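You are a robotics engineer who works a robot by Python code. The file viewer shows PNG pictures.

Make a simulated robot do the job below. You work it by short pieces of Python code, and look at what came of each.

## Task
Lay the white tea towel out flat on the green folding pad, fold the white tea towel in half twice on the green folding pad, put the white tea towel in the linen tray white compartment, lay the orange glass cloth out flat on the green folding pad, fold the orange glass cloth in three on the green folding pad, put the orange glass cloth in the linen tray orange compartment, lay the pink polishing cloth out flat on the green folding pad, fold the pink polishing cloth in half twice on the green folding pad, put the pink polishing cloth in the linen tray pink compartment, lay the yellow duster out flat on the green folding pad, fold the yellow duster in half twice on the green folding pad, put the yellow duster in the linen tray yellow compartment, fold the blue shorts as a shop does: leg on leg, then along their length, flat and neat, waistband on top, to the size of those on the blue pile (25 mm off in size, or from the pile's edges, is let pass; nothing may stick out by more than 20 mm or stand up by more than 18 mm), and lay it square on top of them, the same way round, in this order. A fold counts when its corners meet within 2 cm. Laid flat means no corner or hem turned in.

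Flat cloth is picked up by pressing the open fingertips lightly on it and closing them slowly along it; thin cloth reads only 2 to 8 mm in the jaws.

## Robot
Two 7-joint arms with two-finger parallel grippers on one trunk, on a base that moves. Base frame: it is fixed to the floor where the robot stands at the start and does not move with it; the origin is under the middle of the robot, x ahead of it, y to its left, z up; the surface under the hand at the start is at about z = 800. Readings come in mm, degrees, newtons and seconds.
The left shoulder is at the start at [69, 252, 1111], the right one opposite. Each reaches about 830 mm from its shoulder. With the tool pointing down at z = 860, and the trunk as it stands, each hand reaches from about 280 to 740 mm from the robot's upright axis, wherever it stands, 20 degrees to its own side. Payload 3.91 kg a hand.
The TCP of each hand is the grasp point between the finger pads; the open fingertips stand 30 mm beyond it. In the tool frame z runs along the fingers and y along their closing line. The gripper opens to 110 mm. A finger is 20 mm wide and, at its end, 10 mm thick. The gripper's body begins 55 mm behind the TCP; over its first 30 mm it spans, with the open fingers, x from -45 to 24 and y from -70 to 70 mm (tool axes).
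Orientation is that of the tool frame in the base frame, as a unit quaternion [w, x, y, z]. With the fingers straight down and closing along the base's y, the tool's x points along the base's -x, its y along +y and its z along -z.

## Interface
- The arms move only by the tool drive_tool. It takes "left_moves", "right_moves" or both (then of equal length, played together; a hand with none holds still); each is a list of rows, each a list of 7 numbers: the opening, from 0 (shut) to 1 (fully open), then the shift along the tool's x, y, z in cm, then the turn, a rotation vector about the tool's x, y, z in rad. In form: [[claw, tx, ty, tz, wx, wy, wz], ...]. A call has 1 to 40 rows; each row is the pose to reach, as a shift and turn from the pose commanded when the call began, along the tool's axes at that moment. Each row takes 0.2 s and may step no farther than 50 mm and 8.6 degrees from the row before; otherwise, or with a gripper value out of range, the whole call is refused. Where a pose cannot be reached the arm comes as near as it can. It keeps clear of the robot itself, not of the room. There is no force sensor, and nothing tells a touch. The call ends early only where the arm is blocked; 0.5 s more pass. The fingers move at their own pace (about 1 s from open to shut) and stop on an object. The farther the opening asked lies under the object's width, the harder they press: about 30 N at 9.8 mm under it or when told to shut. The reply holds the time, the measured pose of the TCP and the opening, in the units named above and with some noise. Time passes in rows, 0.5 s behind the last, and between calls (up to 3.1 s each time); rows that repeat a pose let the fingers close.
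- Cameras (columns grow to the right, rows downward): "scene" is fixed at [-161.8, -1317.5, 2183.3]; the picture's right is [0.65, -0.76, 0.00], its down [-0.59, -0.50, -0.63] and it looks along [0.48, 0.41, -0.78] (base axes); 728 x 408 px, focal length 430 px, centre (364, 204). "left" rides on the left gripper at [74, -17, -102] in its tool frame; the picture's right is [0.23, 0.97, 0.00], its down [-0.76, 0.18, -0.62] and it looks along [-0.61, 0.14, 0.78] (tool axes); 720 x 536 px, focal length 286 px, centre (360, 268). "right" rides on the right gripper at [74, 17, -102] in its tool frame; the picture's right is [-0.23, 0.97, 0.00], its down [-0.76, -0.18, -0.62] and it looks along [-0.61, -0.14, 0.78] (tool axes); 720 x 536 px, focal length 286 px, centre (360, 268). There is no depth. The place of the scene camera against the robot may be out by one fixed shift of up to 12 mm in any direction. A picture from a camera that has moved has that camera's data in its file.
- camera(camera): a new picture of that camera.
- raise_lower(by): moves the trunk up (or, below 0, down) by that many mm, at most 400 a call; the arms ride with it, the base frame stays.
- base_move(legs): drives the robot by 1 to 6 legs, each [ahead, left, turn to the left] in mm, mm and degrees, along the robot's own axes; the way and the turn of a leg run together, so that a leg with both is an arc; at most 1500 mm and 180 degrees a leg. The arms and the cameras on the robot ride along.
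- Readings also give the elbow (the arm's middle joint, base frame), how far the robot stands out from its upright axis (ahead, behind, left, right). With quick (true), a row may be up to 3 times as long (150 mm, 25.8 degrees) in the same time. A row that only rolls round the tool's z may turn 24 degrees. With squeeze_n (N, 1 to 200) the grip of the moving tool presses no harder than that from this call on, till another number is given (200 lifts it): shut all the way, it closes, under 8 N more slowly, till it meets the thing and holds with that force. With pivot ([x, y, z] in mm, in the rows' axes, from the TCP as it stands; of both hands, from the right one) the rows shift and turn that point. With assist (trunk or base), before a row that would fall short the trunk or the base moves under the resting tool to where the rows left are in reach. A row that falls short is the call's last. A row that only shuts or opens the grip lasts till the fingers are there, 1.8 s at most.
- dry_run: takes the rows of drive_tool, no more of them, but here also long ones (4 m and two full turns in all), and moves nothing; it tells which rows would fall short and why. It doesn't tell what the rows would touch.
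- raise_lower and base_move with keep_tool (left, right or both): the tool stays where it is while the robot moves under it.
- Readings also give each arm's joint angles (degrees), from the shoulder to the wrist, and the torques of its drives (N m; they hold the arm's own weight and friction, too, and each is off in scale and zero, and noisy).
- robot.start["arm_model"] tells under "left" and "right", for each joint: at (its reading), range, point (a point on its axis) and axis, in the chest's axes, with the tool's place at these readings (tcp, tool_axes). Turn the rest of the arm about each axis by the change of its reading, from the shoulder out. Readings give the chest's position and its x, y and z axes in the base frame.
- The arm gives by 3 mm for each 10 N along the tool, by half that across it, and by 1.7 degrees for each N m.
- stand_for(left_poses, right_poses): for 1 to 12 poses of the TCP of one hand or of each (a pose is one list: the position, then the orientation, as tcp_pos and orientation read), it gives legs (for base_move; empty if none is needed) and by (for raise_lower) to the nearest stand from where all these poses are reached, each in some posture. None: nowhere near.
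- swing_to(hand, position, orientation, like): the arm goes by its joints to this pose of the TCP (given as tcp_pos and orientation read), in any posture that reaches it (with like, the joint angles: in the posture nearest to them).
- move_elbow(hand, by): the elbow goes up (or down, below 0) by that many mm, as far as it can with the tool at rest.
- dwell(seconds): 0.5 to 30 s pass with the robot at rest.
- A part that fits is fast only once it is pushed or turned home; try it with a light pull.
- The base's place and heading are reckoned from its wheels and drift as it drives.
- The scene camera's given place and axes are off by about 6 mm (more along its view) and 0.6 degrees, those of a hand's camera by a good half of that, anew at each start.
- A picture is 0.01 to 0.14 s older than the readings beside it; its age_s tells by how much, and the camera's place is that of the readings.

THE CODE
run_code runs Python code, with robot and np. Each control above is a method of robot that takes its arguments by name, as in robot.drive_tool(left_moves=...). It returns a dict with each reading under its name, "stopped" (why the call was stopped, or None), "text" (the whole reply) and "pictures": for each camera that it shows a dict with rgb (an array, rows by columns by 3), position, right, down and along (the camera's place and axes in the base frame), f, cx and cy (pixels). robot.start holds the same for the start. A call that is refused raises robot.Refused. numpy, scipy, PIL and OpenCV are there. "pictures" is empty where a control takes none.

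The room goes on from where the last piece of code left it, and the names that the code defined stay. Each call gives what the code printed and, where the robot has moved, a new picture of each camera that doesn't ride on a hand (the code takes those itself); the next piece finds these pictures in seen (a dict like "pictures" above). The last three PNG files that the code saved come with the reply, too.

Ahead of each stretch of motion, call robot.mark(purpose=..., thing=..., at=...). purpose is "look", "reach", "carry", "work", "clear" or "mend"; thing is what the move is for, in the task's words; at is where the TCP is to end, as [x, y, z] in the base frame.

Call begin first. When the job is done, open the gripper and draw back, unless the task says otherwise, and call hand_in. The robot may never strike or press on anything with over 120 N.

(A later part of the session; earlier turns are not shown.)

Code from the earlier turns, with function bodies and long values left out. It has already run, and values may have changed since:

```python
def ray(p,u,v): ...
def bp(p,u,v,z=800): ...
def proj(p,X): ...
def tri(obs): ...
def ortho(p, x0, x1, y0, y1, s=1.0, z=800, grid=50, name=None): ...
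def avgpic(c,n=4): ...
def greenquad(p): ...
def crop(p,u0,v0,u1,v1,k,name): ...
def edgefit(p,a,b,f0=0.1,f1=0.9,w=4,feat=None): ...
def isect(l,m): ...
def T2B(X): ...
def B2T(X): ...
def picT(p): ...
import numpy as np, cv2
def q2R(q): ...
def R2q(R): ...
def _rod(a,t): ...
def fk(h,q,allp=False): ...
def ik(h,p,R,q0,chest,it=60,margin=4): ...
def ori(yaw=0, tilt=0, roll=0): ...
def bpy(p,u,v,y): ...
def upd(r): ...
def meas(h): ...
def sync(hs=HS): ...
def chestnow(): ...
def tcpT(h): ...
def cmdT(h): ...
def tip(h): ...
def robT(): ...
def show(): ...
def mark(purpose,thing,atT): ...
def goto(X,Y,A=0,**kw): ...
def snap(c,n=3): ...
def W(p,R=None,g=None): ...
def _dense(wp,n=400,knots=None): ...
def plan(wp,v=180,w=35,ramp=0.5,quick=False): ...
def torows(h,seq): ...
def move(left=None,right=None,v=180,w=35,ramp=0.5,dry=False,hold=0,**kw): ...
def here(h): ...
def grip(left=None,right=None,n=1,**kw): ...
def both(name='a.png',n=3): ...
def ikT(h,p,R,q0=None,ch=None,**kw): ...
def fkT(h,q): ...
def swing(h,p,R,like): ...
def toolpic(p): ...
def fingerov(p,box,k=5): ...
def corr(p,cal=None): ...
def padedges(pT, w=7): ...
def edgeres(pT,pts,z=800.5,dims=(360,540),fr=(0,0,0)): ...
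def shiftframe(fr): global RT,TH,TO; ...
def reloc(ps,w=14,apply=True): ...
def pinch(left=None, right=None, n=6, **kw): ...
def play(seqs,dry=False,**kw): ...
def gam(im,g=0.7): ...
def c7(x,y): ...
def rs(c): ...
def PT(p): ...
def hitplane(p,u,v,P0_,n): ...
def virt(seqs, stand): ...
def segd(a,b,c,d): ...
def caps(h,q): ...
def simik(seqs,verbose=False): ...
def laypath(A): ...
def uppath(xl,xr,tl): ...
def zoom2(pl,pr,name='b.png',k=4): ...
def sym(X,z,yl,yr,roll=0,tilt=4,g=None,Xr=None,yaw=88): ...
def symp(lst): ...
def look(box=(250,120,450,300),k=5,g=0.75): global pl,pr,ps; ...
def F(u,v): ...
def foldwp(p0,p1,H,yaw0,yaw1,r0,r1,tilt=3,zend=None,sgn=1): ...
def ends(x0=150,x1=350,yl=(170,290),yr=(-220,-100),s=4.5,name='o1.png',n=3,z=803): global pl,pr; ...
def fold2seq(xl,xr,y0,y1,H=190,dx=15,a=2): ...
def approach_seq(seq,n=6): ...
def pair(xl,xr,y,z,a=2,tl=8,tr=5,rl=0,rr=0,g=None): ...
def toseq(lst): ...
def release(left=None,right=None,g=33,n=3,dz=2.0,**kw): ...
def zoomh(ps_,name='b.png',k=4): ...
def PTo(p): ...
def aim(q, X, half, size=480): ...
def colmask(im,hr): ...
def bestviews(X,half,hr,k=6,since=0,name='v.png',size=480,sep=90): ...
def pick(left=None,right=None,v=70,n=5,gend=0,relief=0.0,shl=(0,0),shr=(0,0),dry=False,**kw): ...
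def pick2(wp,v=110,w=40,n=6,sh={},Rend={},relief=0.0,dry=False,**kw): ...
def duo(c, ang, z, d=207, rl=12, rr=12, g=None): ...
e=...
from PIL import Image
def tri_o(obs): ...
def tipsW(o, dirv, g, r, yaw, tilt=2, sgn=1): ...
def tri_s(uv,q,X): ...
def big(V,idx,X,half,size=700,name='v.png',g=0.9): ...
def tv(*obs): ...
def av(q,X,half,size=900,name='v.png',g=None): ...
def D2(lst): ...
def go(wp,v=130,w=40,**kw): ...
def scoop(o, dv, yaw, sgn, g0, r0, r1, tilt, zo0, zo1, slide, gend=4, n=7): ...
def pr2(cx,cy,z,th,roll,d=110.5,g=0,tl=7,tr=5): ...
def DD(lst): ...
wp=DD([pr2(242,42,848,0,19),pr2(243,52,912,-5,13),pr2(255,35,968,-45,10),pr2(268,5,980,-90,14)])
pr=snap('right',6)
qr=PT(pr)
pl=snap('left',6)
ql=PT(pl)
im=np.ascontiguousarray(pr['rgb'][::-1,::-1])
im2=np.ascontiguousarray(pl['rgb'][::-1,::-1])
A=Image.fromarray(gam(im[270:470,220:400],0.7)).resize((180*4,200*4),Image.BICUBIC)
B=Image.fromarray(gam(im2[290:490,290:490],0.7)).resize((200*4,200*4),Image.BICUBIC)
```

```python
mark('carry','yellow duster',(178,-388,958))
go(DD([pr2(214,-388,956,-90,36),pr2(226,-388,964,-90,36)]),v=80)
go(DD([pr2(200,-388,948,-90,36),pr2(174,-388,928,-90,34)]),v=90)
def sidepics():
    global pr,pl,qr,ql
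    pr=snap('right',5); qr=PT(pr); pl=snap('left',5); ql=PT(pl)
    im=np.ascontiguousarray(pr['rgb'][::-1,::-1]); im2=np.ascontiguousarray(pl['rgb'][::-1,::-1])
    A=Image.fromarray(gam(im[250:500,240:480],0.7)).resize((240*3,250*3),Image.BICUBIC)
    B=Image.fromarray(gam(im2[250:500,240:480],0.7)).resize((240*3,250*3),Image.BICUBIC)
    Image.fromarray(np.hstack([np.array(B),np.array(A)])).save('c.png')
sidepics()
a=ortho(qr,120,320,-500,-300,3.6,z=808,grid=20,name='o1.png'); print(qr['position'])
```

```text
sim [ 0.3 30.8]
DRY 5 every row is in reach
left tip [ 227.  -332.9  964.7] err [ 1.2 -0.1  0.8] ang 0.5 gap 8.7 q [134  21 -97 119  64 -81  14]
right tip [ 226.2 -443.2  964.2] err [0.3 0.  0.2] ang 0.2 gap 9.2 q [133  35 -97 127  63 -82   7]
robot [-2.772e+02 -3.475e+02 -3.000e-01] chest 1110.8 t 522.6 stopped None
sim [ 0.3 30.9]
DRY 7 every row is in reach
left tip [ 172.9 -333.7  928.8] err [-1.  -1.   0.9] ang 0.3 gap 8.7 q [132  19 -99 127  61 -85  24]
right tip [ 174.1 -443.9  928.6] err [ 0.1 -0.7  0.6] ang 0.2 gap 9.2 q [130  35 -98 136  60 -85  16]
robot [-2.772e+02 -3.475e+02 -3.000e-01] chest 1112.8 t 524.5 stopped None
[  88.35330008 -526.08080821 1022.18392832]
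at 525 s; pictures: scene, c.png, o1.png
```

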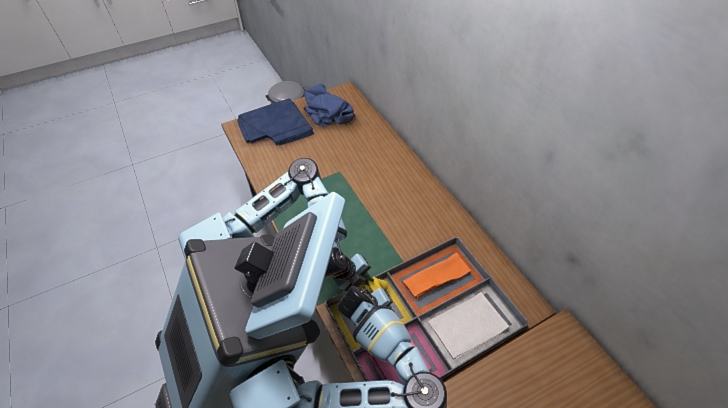

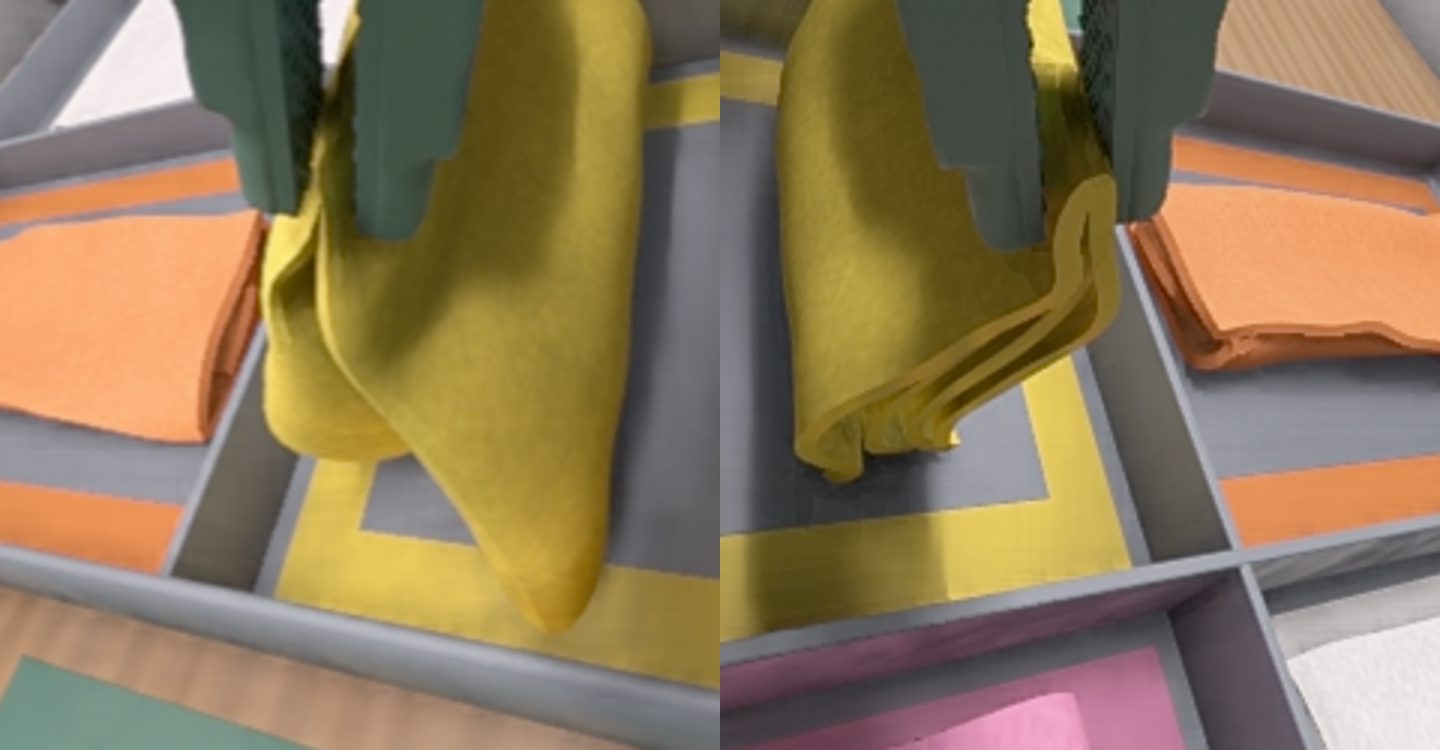

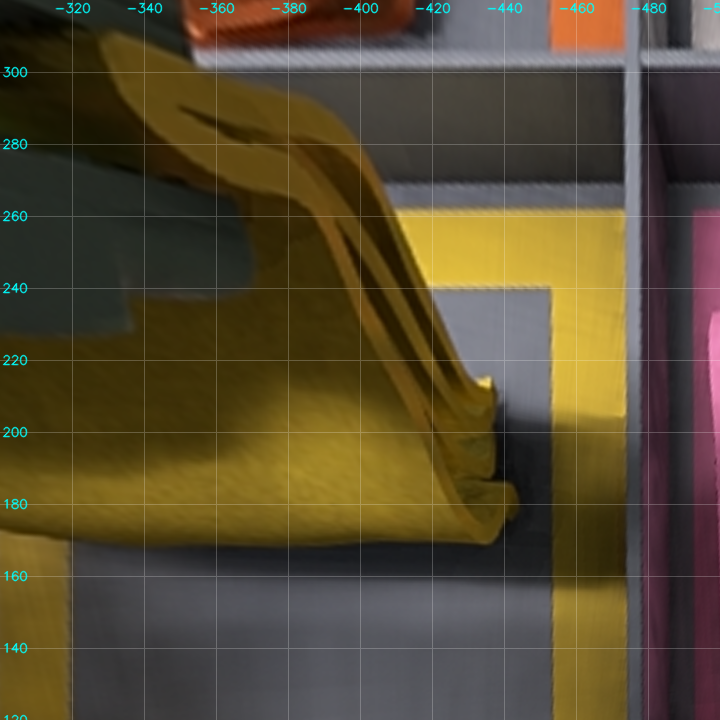

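```python
mark('carry','yellow duster',(95,-388,855))
go(DD([pr2(148,-388,898,-90,30),pr2(121,-388,862,-90,26),pr2(100,-388,830,-90,22)]),v=90)
sidepics()
a=ortho(qr,30,280,-500,-380,3.6,z=815,grid=20); b=ortho(ql,30,280,-390,-280,3.6,z=815,grid=20)
Image.fromarray(np.hstack([b,a])).save('o1.png'); print(qr['position'])
```

```text
sim [ 0.3 31.4]
DRY 10 every row is in reach
left tip [  99.6 -333.4  830.9] err [-0.7 -0.6  0.8] ang 0.6 gap 8.7 q [ 121   17 -106  132   57  -82   31]
right tip [  99.8 -443.6  831. ] err [-0.4 -0.4  0.9] ang 0.4 gap 9.6 q [ 120   33 -106  140   54  -83   23]
robot [-2.772e+02 -3.476e+02 -3.000e-01] chest 1112.4 t 527.2 stopped None
[  36.17089276 -528.46359018  940.74831926]
at 527 s; pictures: scene, c.png, o1.png
```

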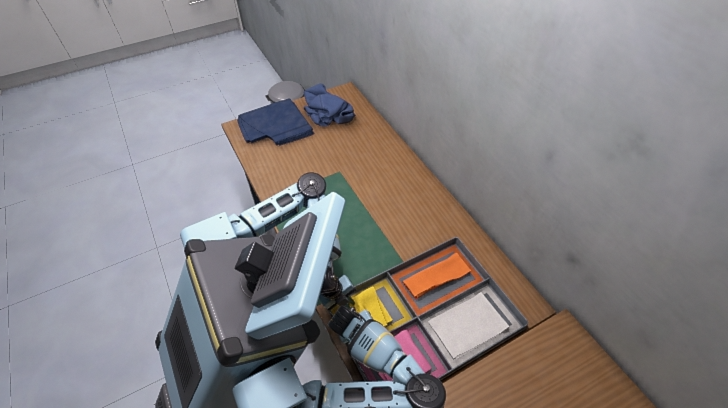

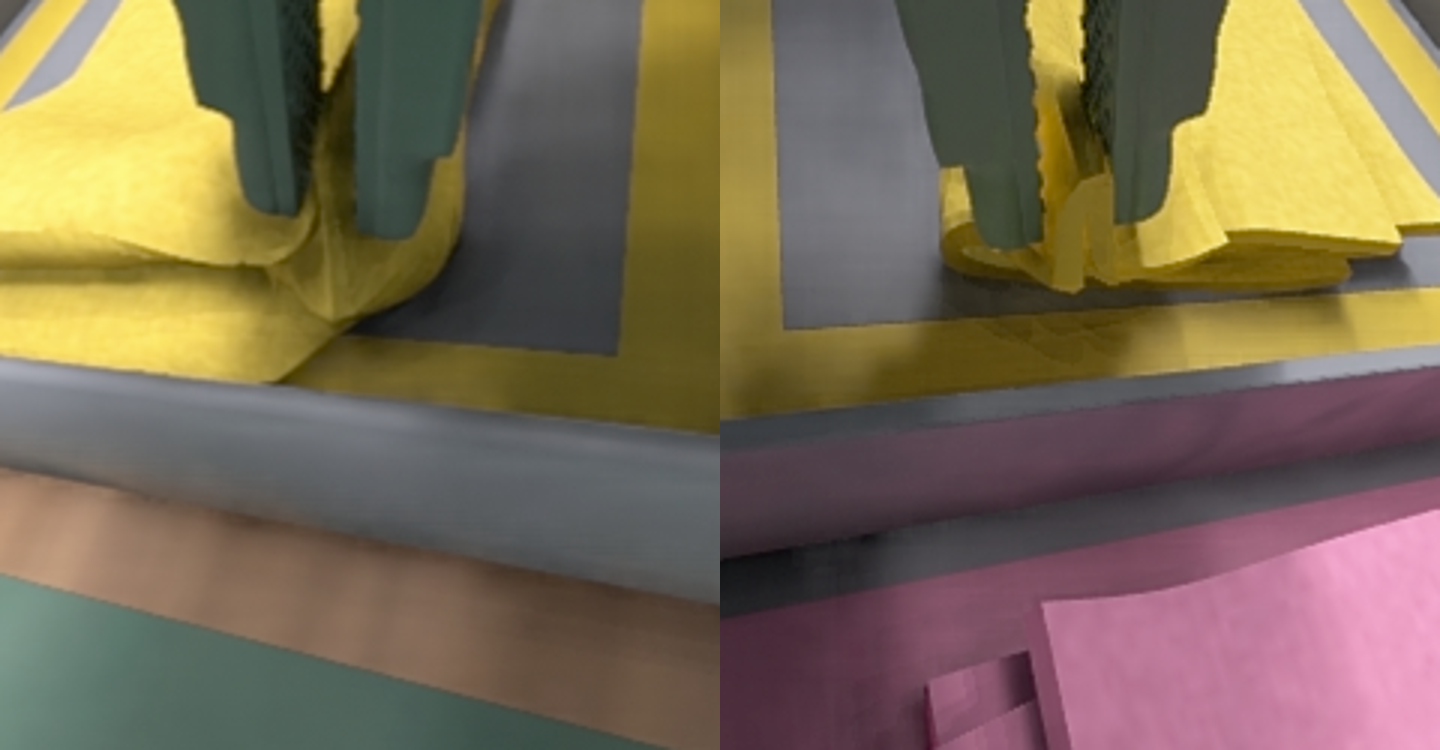

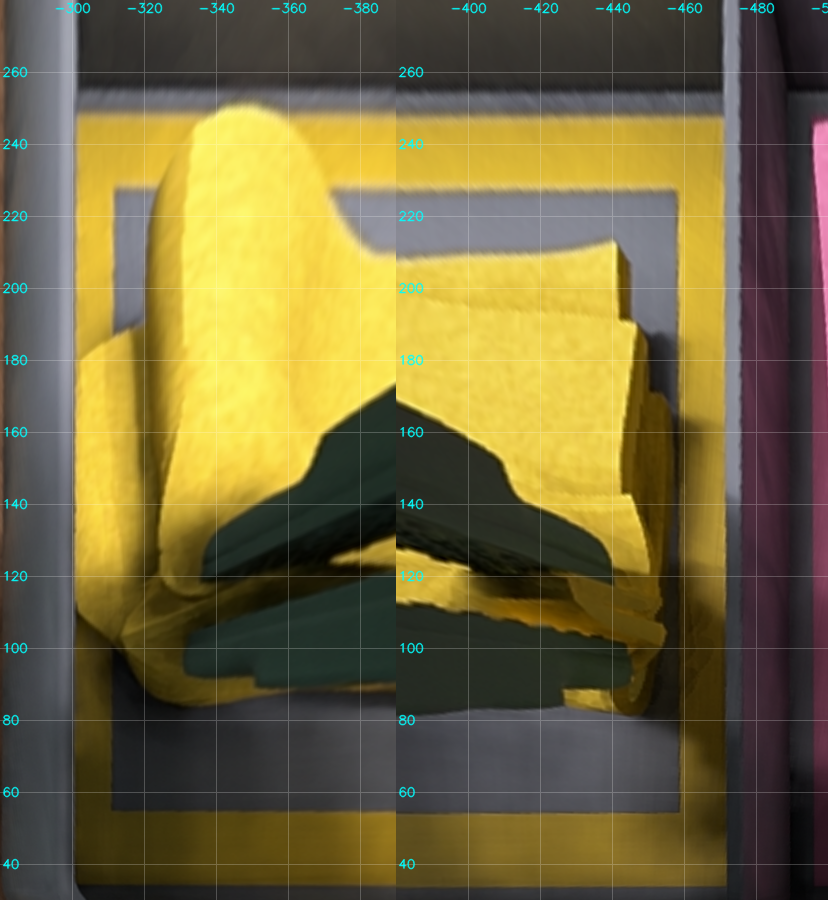

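```python
mark('mend','yellow duster',(205,-401,958))
Yc=-401
go(DD([pr2(125,-390,885,-90,26),pr2(185,-396,955,-90,32),pr2(252,Yc,975,-90,34)]),v=140)
go(DD([pr2(252,Yc,962,-90,34),pr2(232,Yc,948,-90,34),pr2(206,Yc,928,-90,32)]),v=90)
sidepics()
a=ortho(qr,120,320,-500,-300,3.6,z=808,grid=20,name='o1.png'); print(qr['position'])
```

```text
sim [ 1.7 31.3]
DRY 11 every row is in reach
left tip [ 253.3 -346.9  974.7] err [ 1.3 -1.2 -0.3] ang 0.2 gap 8.7 q [133  19 -96 111  67 -80   8]
right tip [ 252.6 -458.   975.9] err [ 0.7 -1.7  0.9] ang 0.2 gap 8.9 q [132  36 -95 121  67 -80  -1]
robot [-2.772e+02 -3.475e+02 -3.000e-01] chest 1115.2 t 529.8 stopped None
sim [ 0.3 31.3]
DRY 7 every row is in reach
left tip [ 206.7 -346.1  928.8] err [ 0.8 -0.4  0.8] ang 0.2 gap 8.7 q [131  18 -98 119  64 -82  17]
right tip [ 204.7 -456.6  927.4] err [-1.4 -0.2 -0.6] ang 0.2 gap 8.9 q [130  37 -98 130  62 -81   8]
robot [-2.772e+02 -3.475e+02 -3.000e-01] chest 1112.0 t 531.6 stopped None
[ 122.32889553 -538.41425678 1026.12118876]
at 532 s; pictures: scene, c.png, o1.png
```

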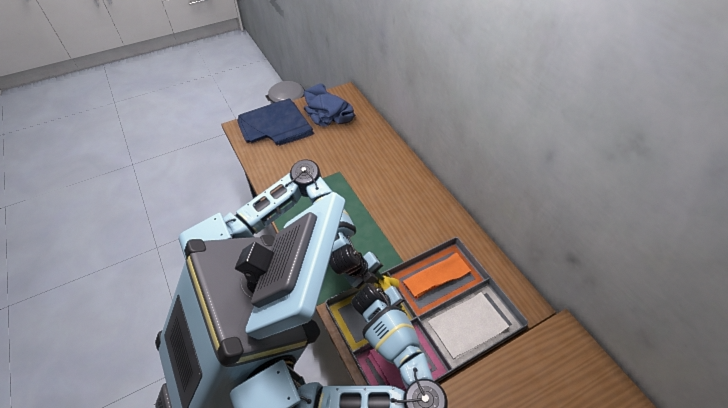

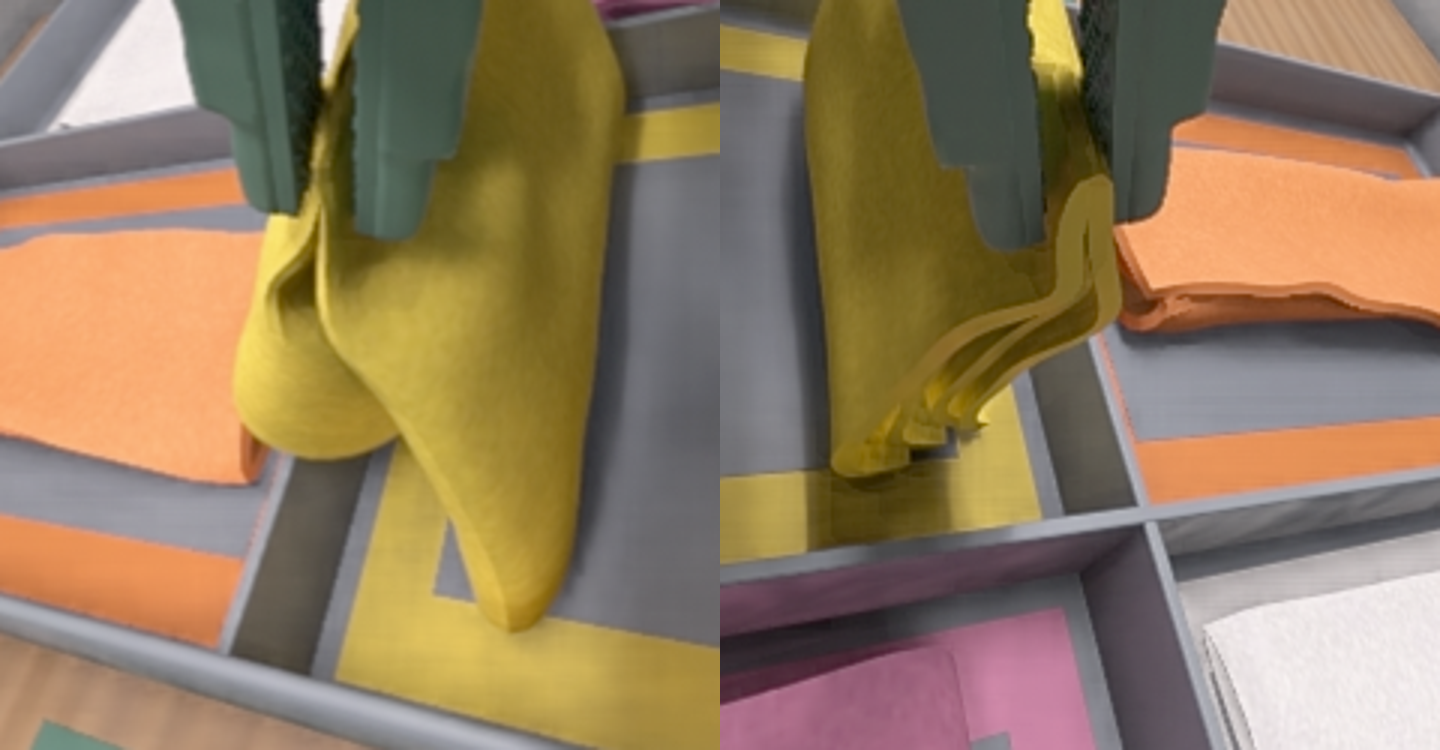

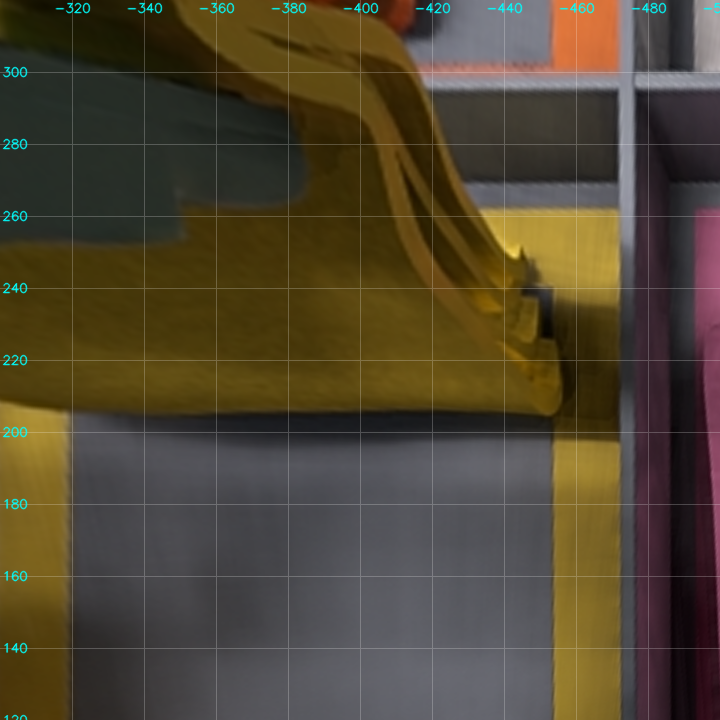

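```python
mark('carry','yellow duster',(88,-401,857))
go(DD([pr2(160,Yc,900,-90,26),pr2(118,Yc,864,-90,17),pr2(88,Yc,832,-90,9)]),v=90)
sidepics()
a=ortho(qr,30,280,-500,-390,3.6,z=815,grid=20); b=ortho(ql,30,280,-400,-280,3.6,z=815,grid=20)
Image.fromarray(np.hstack([b,a])).save('o1.png'); print(qr['position'],ql['position'])
```

```text
sim [ 0.3 31.9]
DRY 12 every row is in reach
left tip [  88.7 -346.3  832.4] err [ 0.7 -0.4  0.4] ang 0.3 gap 8.4 q [ 119   18 -100  125   72  -78   20]
right tip [  88.5 -457.   833.3] err [ 0.5 -0.8  1.3] ang 0.2 gap 8.5 q [ 120   38 -103  136   71  -78   11]
robot [-2.772e+02 -3.475e+02 -3.000e-01] chest 1115.1 t 535.3 stopped None
[  52.95351876 -542.37397901  953.89276812] [  49.1202979  -256.24360435  949.80330851]
at 535 s; pictures: scene, c.png, o1.png
```

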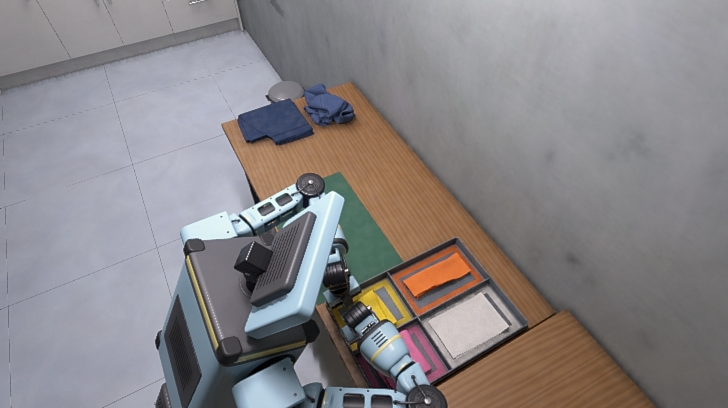

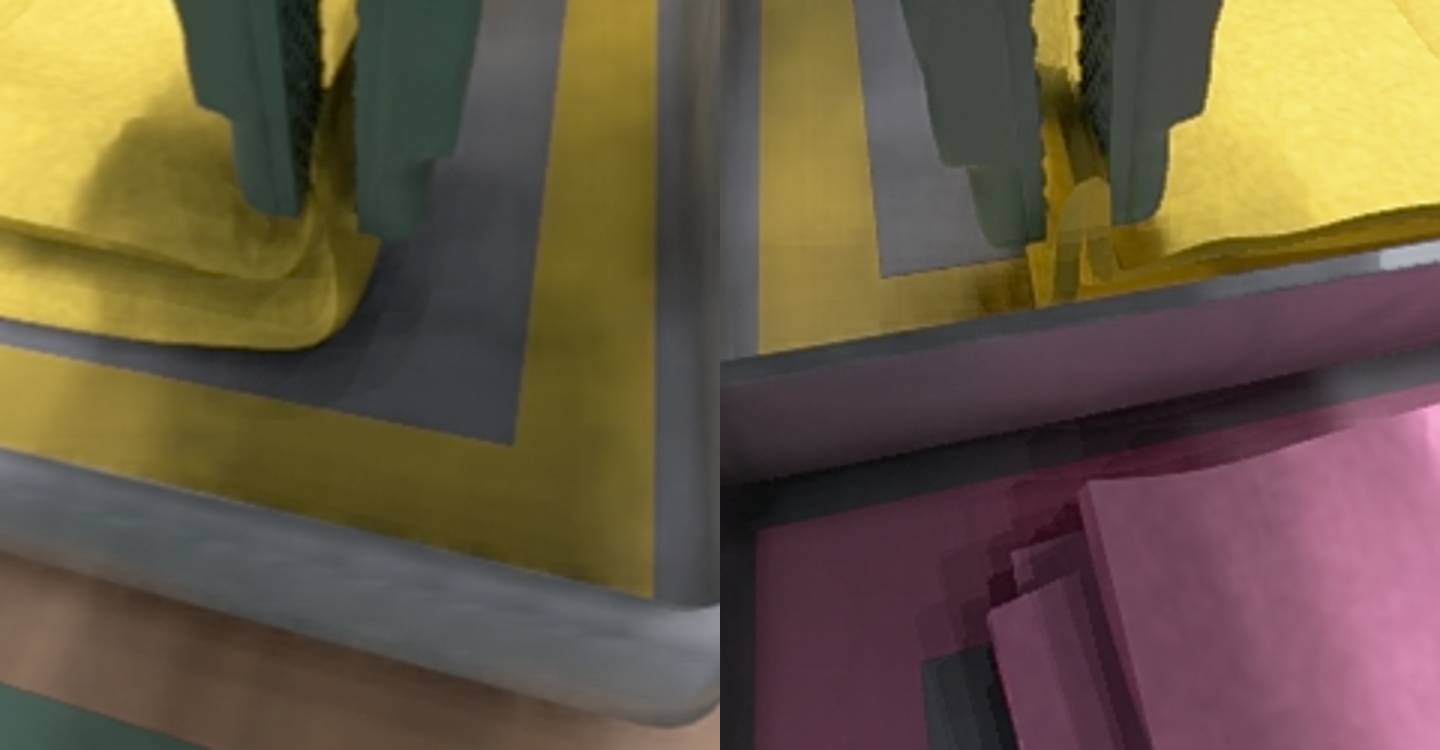

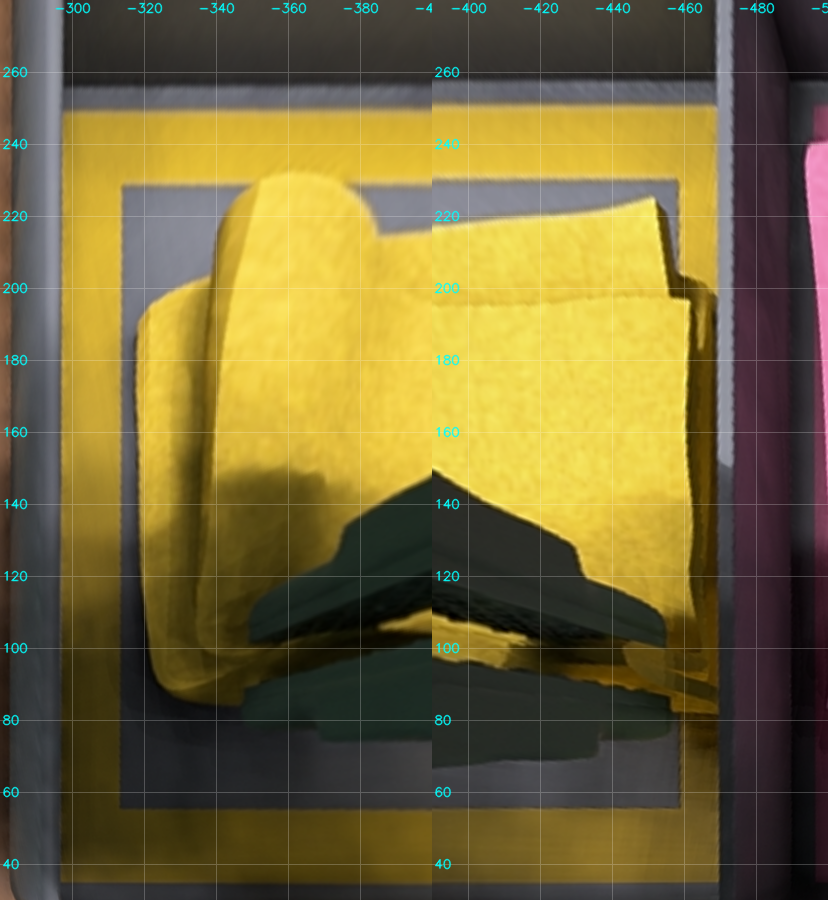

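```python
mark('clear','yellow duster',(150,-401,925))
rows={'left':[],'right':[]}
for x,z,rr,g in [(87,828,8,0),(85,827,7,22),(81,827,5,35),(78,828,3,46)]:
    a=pr2(x,Yc,z,-90,rr,g=g); rows['left'].append(a[0]); rows['right'].append(a[1])
print(simik(rows)); r=play(rows,dry=True); assert 'every row' in r['text']; play(rows)
go(DD([pr2(82,Yc,856,-90,0,g=46),pr2(185,Yc+5,895,-90,0,d=130,g=46)]),v=120)
pl,pr=both(); ql,qr=PT(pl),PT(pr)
a=ortho(qr,30,280,-500,-290,3.2,z=820,grid=20); b=ortho(ql,30,280,-500,-290,3.2,z=820,grid=20)
Image.fromarray(np.hstack([b,a])).save('o1.png'); print(qr['position'],ql['position'])
```

```text
(np.float64(0.24813929347003522), np.float64(35.3611713055588))
DRY 4 every row is in reach
sim [ 0.3 35.6]
DRY 9 every row is in reach
left tip [ 185.9 -332.8  895.4] err [ 0.9 -1.8  0.4] ang 0.2 gap 46.0 q [122  21 -92 102  94 -81  -8]
right tip [ 183.4 -461.3  895.4] err [-1.5 -0.3  0.4] ang 0.3 gap 46.0 q [124  35 -95 111  95 -82 -16]
robot [-2.772e+02 -3.475e+02 -3.000e-01] chest 1115.7 t 538.7 stopped None
[ 170.34868167 -545.59574812 1020.90133034] [ 167.62611607 -242.05525418 1016.86326151]
at 539 s; pictures: scene, a.png, o1.png
```

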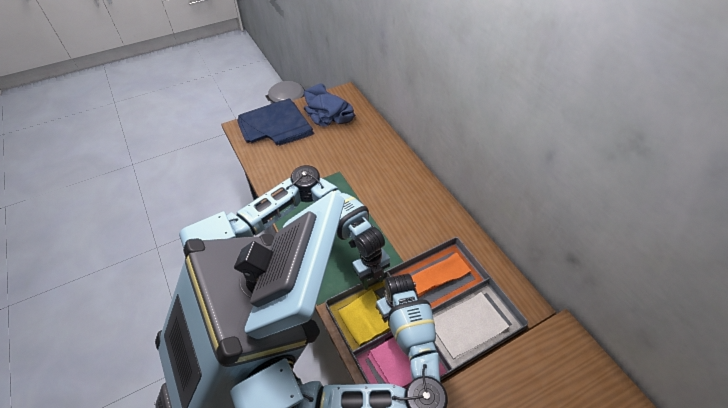

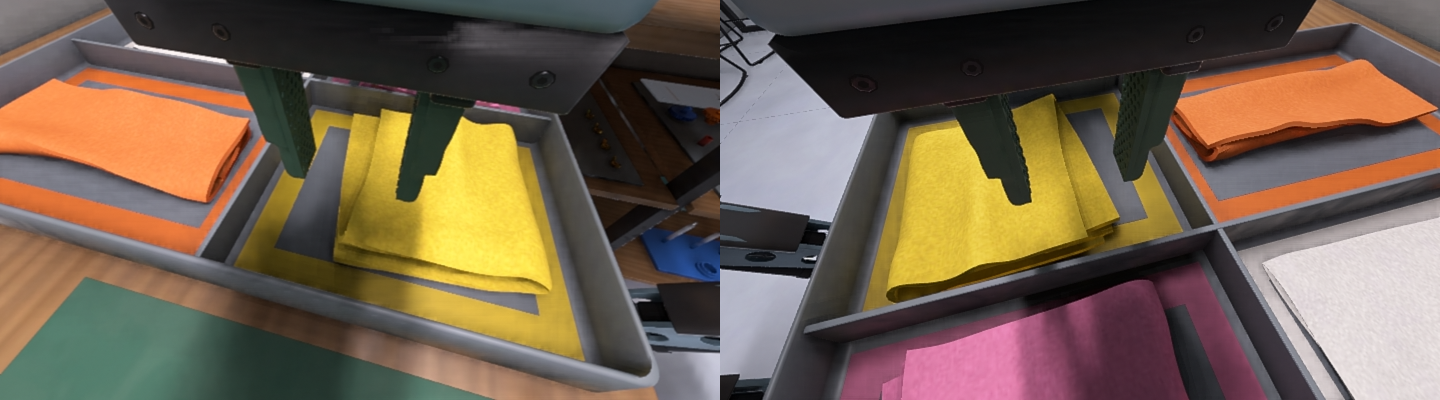

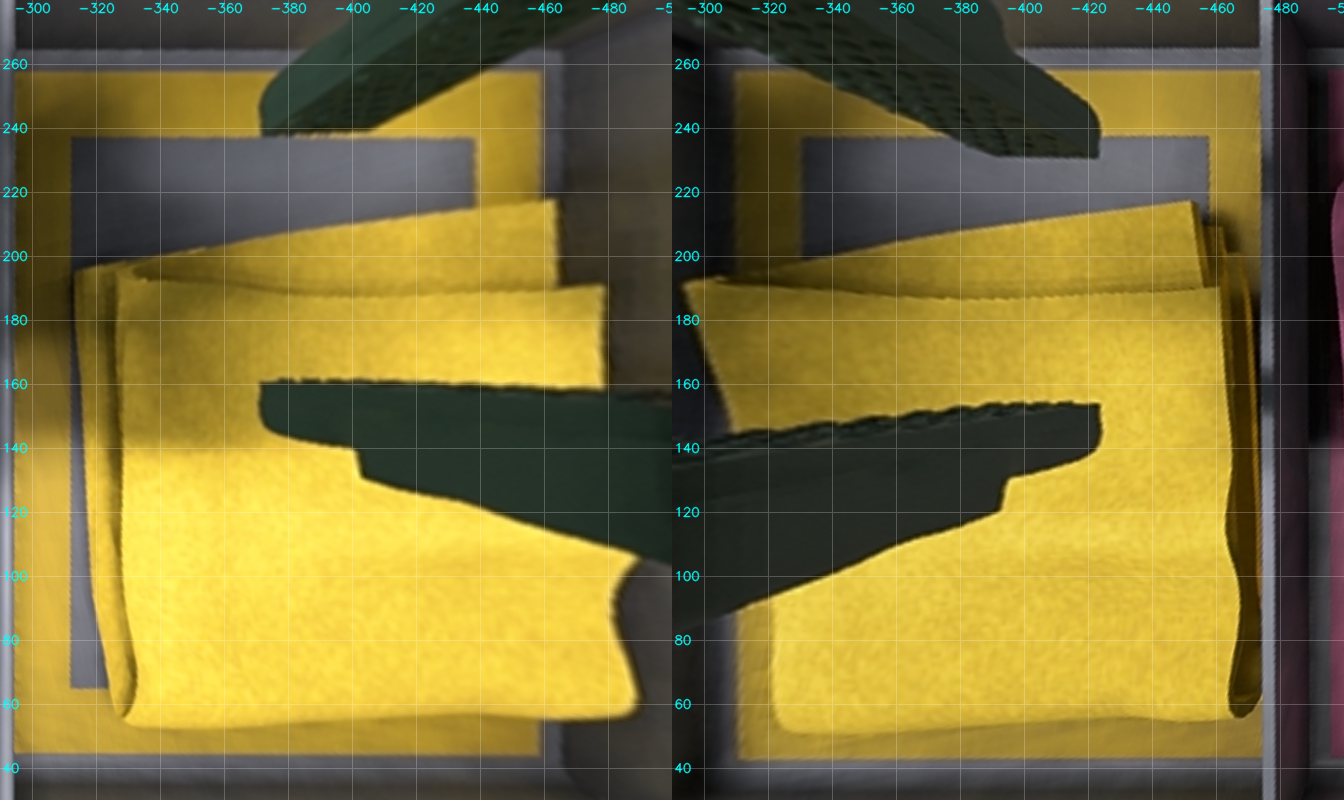

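```python
print('iu',tri_o([(ql,(217.5,-463.5,820)),(qr,(217,-452.5,820))])[0],'t',tri_o([(ql,(191,-478.5,820)),(qr,(190.3,-461,820))])[0])
mark('mend','yellow duster',(182,-452,854))
Rl=ori(-90,19,0); Rr=ori(90,3,-6)
s=plan({'left':[W((196,-352,860),ori(-90,15,0),8),W((200,-369,838),Rl,0),W((200,-370,813),Rl,0)],'right':[W((183,-455,865),ori(90,4,-3),36),W((182,-452,842),Rr,34),W((182,-452,823.5),Rr,34)]},80,40)
cl=[(np.array([182-0.26*(34-max(g,3)),-452,823.5+(0 if g>12 else 0.8)]),Rr,g) for g in [28,22,16,10,4,0,0]]
s['right']+=cl; s['left']+=[s['left'][-1]]*len(cl)
print(simik(s)); r=play(s,dry=True); assert 'every row' in r['text']
play(s); show()
go({'right':[W((178,-451,838),Rr,0),W((184,-450,846),ori(90,3,-2),0),W((191,-448,840),ori(90,3,0),0)]},v=35)
pl,pr=both(); zoomh([pl,pr]); ql,qr=PT(pl),PT(pr)
b=ortho(qr,30,250,-490,-410,5,z=822,grid=10); Image.fromarray(gam(np.rot90(b),0.8)).save('o2.png')
```

```text
iu [ 215.58575534 -455.69628309  826.91123872] t [ 189.48918025 -465.54050092  830.77953842]
(np.float64(0.28493354898956613), np.float64(31.78320362594249))
DRY 16 every row is in reach
left tip [ 198.8 -371.9  816.5] err [-1.3 -1.8  3.4] ang 0.4 gap 0.0 q [111  21 -94  98  85 -66 -13]
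right tip [ 173.7 -451.5  823.5] err [-0.2  0.4 -0.8] ang 0.2 gap 2.6 q [ 119   33 -101  116   80  -76   -6]
robot [-2.772e+02 -3.475e+02 -3.000e-01] chest 1116.0 t 542.1 stopped None
sim [ 0.3 25.6]
DRY 8 every row is in reach
left tip [ 198.9 -371.8  816.5] err [-1.2 -1.8  3.4] ang 0.3 gap 0.0 q [111  21 -94  98  85 -66 -12]
right tip [ 190.5 -448.1  839. ] err [-0.4 -0.  -1. ] ang 0.2 gap 2.6 q [121  31 -99 107  89 -79 -14]
robot [-2.772e+02 -3.476e+02 -3.000e-01] chest 1113.9 t 544.0 stopped None
at 544 s; pictures: scene, a.png, b.png, o2.png
```

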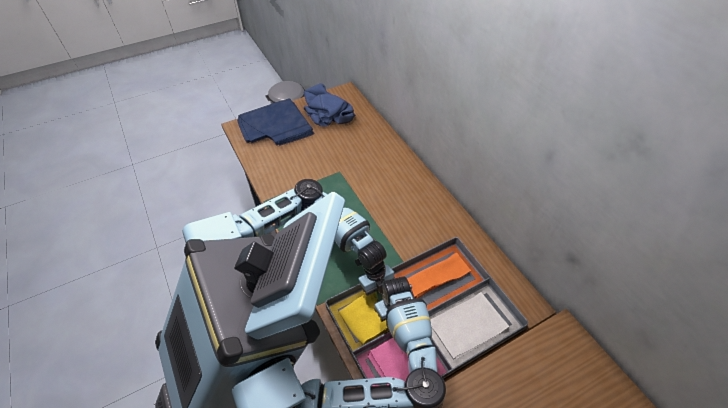

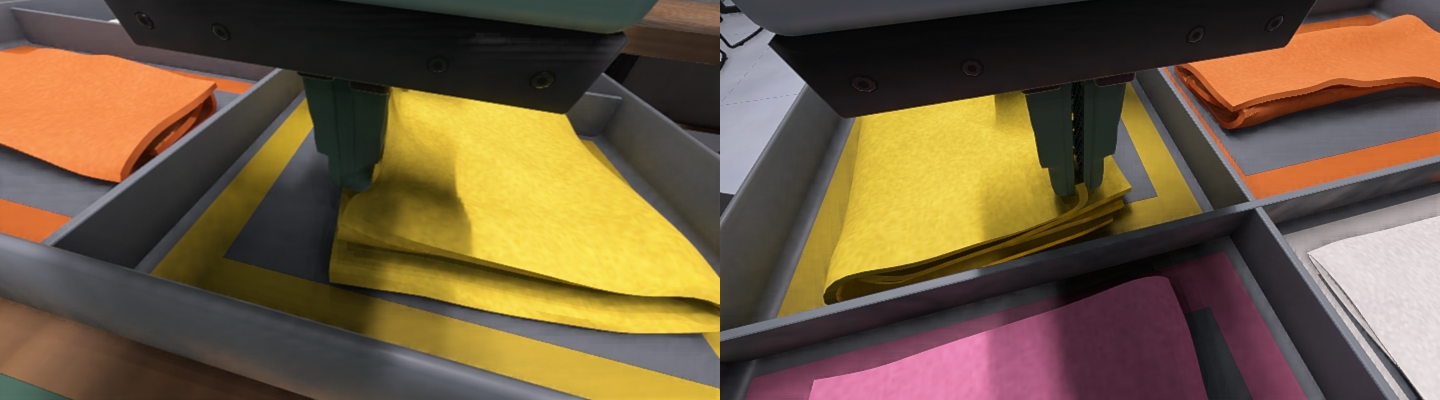

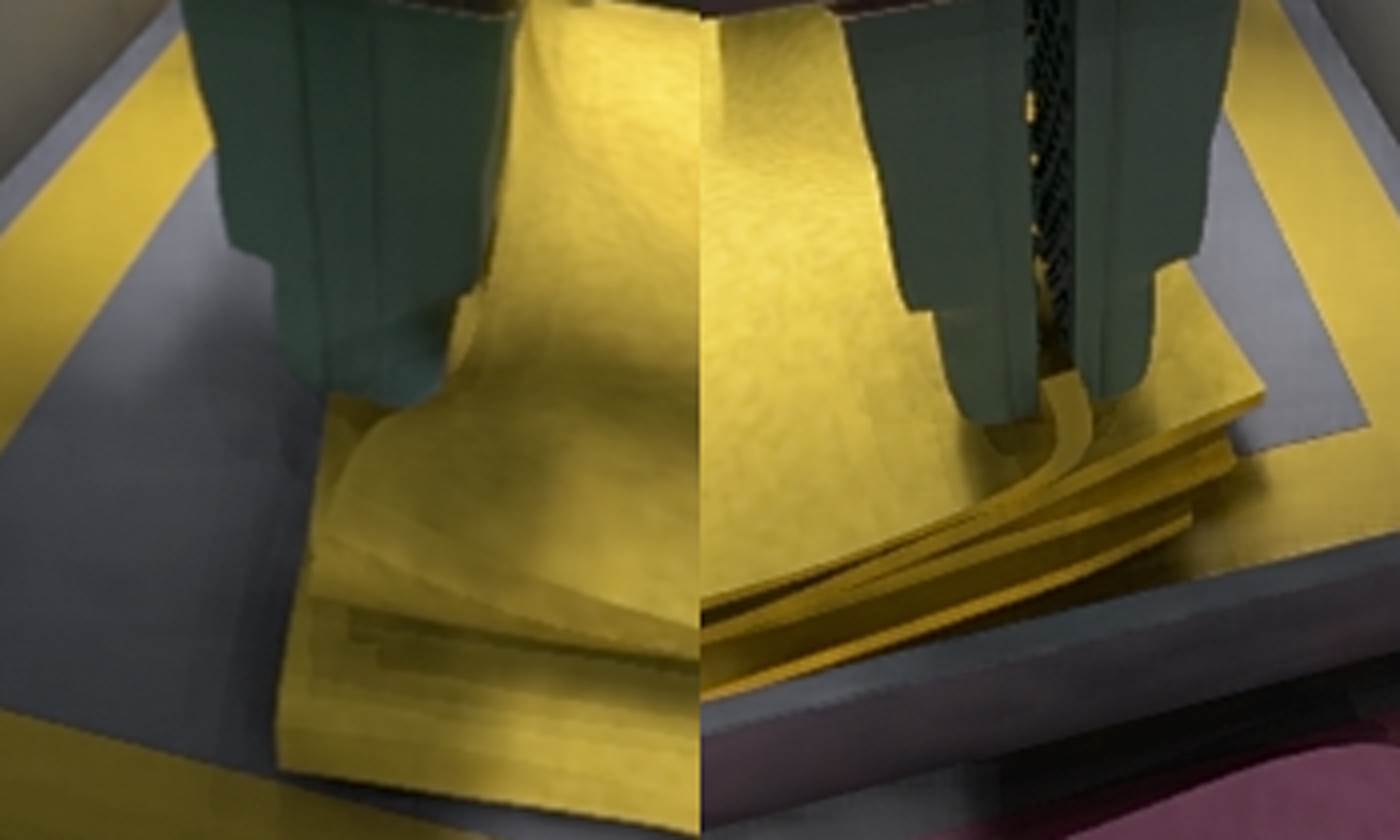

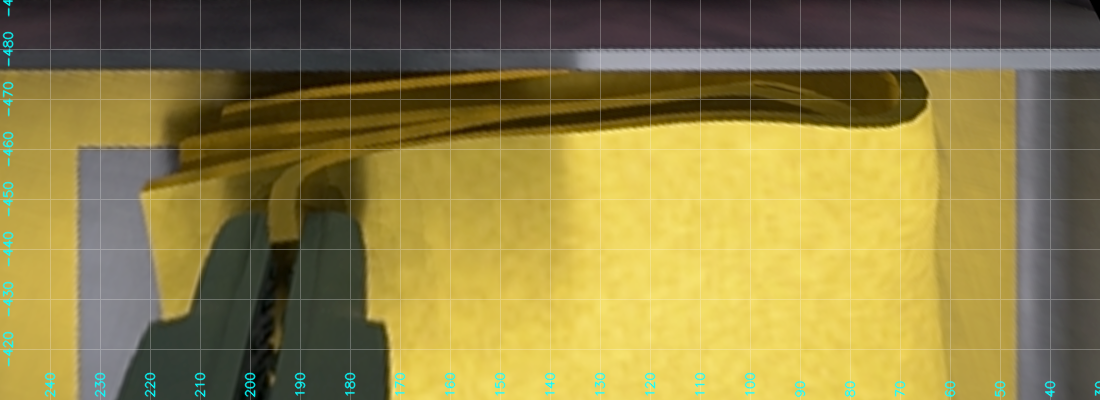

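```python
Rr=ori(90,3,0)
mark('clear','yellow duster',(195,-401,925))
rows={'right':[(np.array([190,-447,834.]),Rr,0),(np.array([193,-447,834.]),Rr,18),(np.array([199,-447,835.]),Rr,30),(np.array([205,-447,836.]),Rr,38)]}
play(rows)
go({'left':[W((199,-362,845),ori(-90,15,0),20),W((190,-325,895),ori(-90,7,0),46)],'right':[W((205,-449,858),Rr,40),W((190,-458,895),ori(90,5,0),46)]},v=110)
pl,pr=both(); ql,qr=PT(pl),PT(pr)
a=ortho(qr,30,280,-500,-290,3.2,z=822,grid=20); b=ortho(ql,30,280,-500,-290,3.2,z=822,grid=20)
Image.fromarray(np.hstack([b,a])).save('o1.png'); print(qr['position'],ql['position'])
a=ortho(qr,180,240,-490,-430,11,z=822,grid=10); b=ortho(ql,180,240,-490,-430,11,z=822,grid=10)
Image.fromarray(gam(np.hstack([b,a]),0.8)).save('o2.png')
```

```text
sim [ 0.2 24.6]
DRY 7 every row is in reach
left tip [ 189.9 -327.1  894.6] err [-0.1 -2.  -0.4] ang 0.2 gap 46.0 q [122  22 -92 102  94 -82 -10]
right tip [ 190.1 -457.2  894.8] err [ 0.1  0.9 -0.2] ang 0.3 gap 45.5 q [124  34 -94 110  95 -82 -16]
robot [-2.772e+02 -3.475e+02 -3.000e-01] chest 1113.6 t 547.4 stopped None
[ 174.09833728 -543.42917368 1019.71253061] [ 171.40503203 -235.43257249 1016.76404233]
at 547 s; pictures: scene, a.png, o1.png, o2.png
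```

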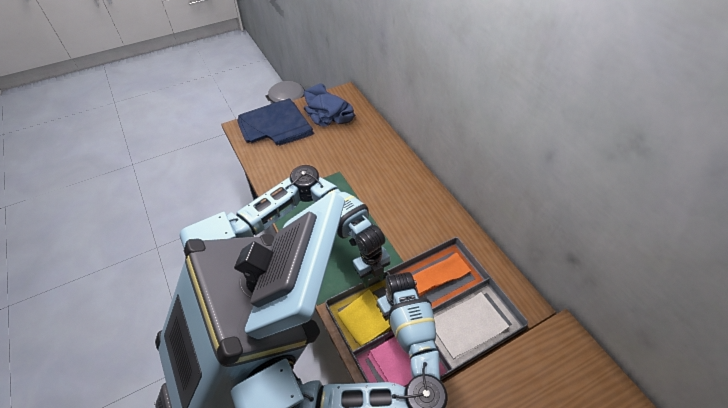

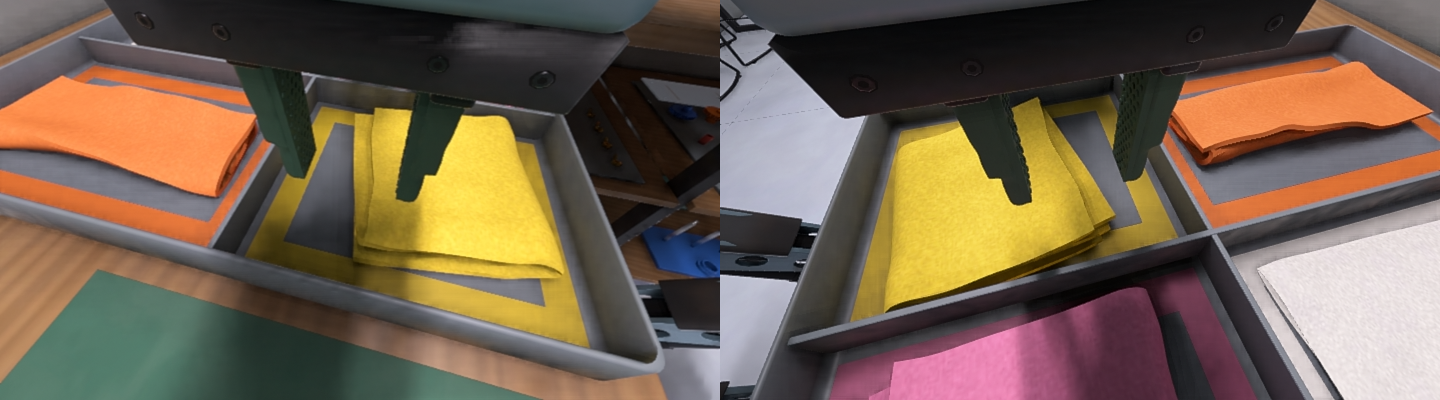

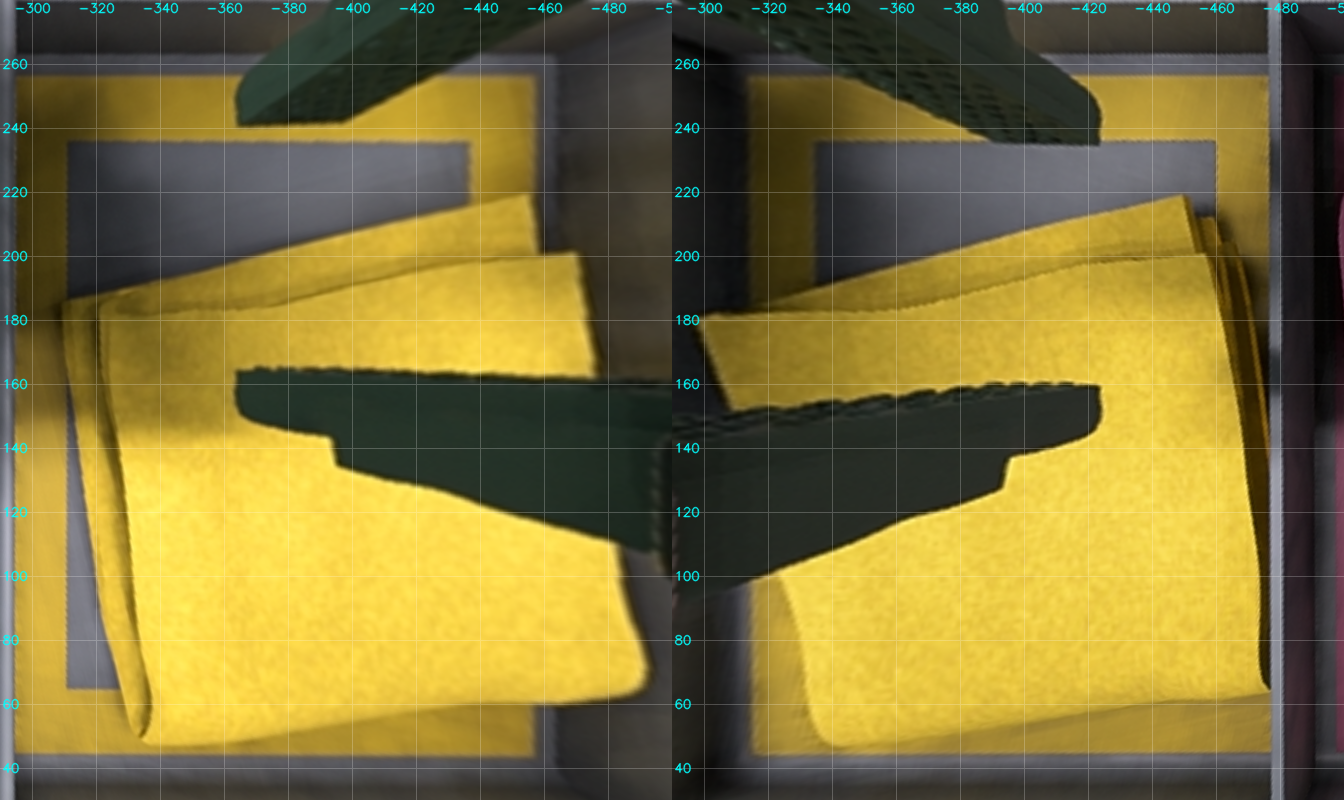

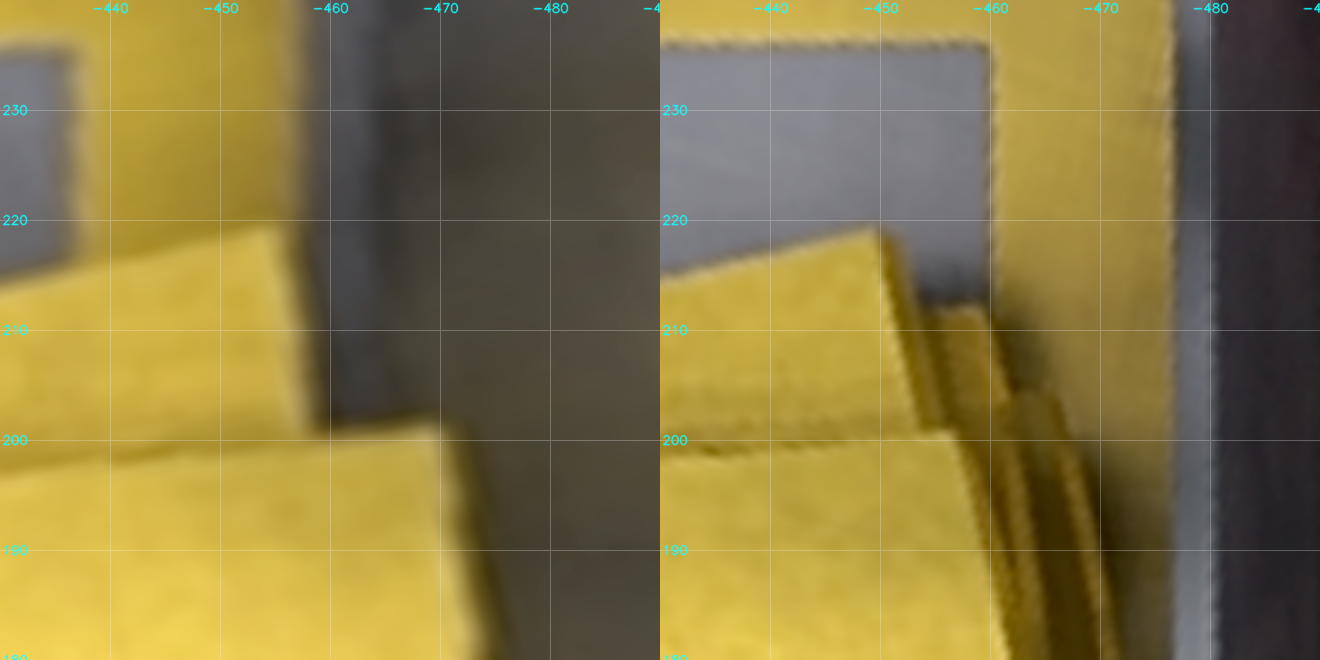

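```python
mark('mend','yellow duster',(192,-447,854))
Rl=ori(-85,38,0); Rr=ori(94,6,-6)
s=plan({'left':[W((198,-365,865),ori(-88,24,0),8),W((204,-402,842),Rl,0),W((204,-405,819),Rl,0)],'right':[W((191,-450,866),ori(92,6,-3),36),W((192,-447,843),Rr,34),W((192,-447,823.3),Rr,34)]},80,40)
cl=[(np.array([192-0.26*(34-max(g,3)),-447.3,823.3+(0 if g>12 else 0.8)]),Rr,g) for g in [28,22,16,10,4,0,0]]
s['right']+=cl; s['left']+=[s['left'][-1]]*len(cl)
e=simik(s); print(e); r=play(s,dry=True); assert 'every row' in r['text'] and e[1]>18
play(s); show()
go({'right':[W((187,-446,840),Rr,0),W((195,-444,850),ori(94,6,-2),0),W((205,-441,842),ori(94,6,0),0)]},v=35)
pl,pr=both(); zoomh([pl,pr]); ql,qr=PT(pl),PT(pr)
b=ortho(qr,30,250,-490,-410,5,z=822,grid=10); Image.fromarray(gam(np.rot90(b),0.8)).save('o2.png')
```

```text
(np.float64(0.2629995669771522), np.float64(15.1926878753601))
DRY 17 every row is in reach
Traceback (most recent call last):
  File "code195", line 6, in <module>
    e=simik(s); print(e); r=play(s,dry=True); assert 'every row' in r['text'] and e[1]>18
                                                     ^^^^^^^^^^^^^^^^^^^^^^^^^^^^^^^^^^^^
AssertionError
at 547 s; pictures: scene
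```

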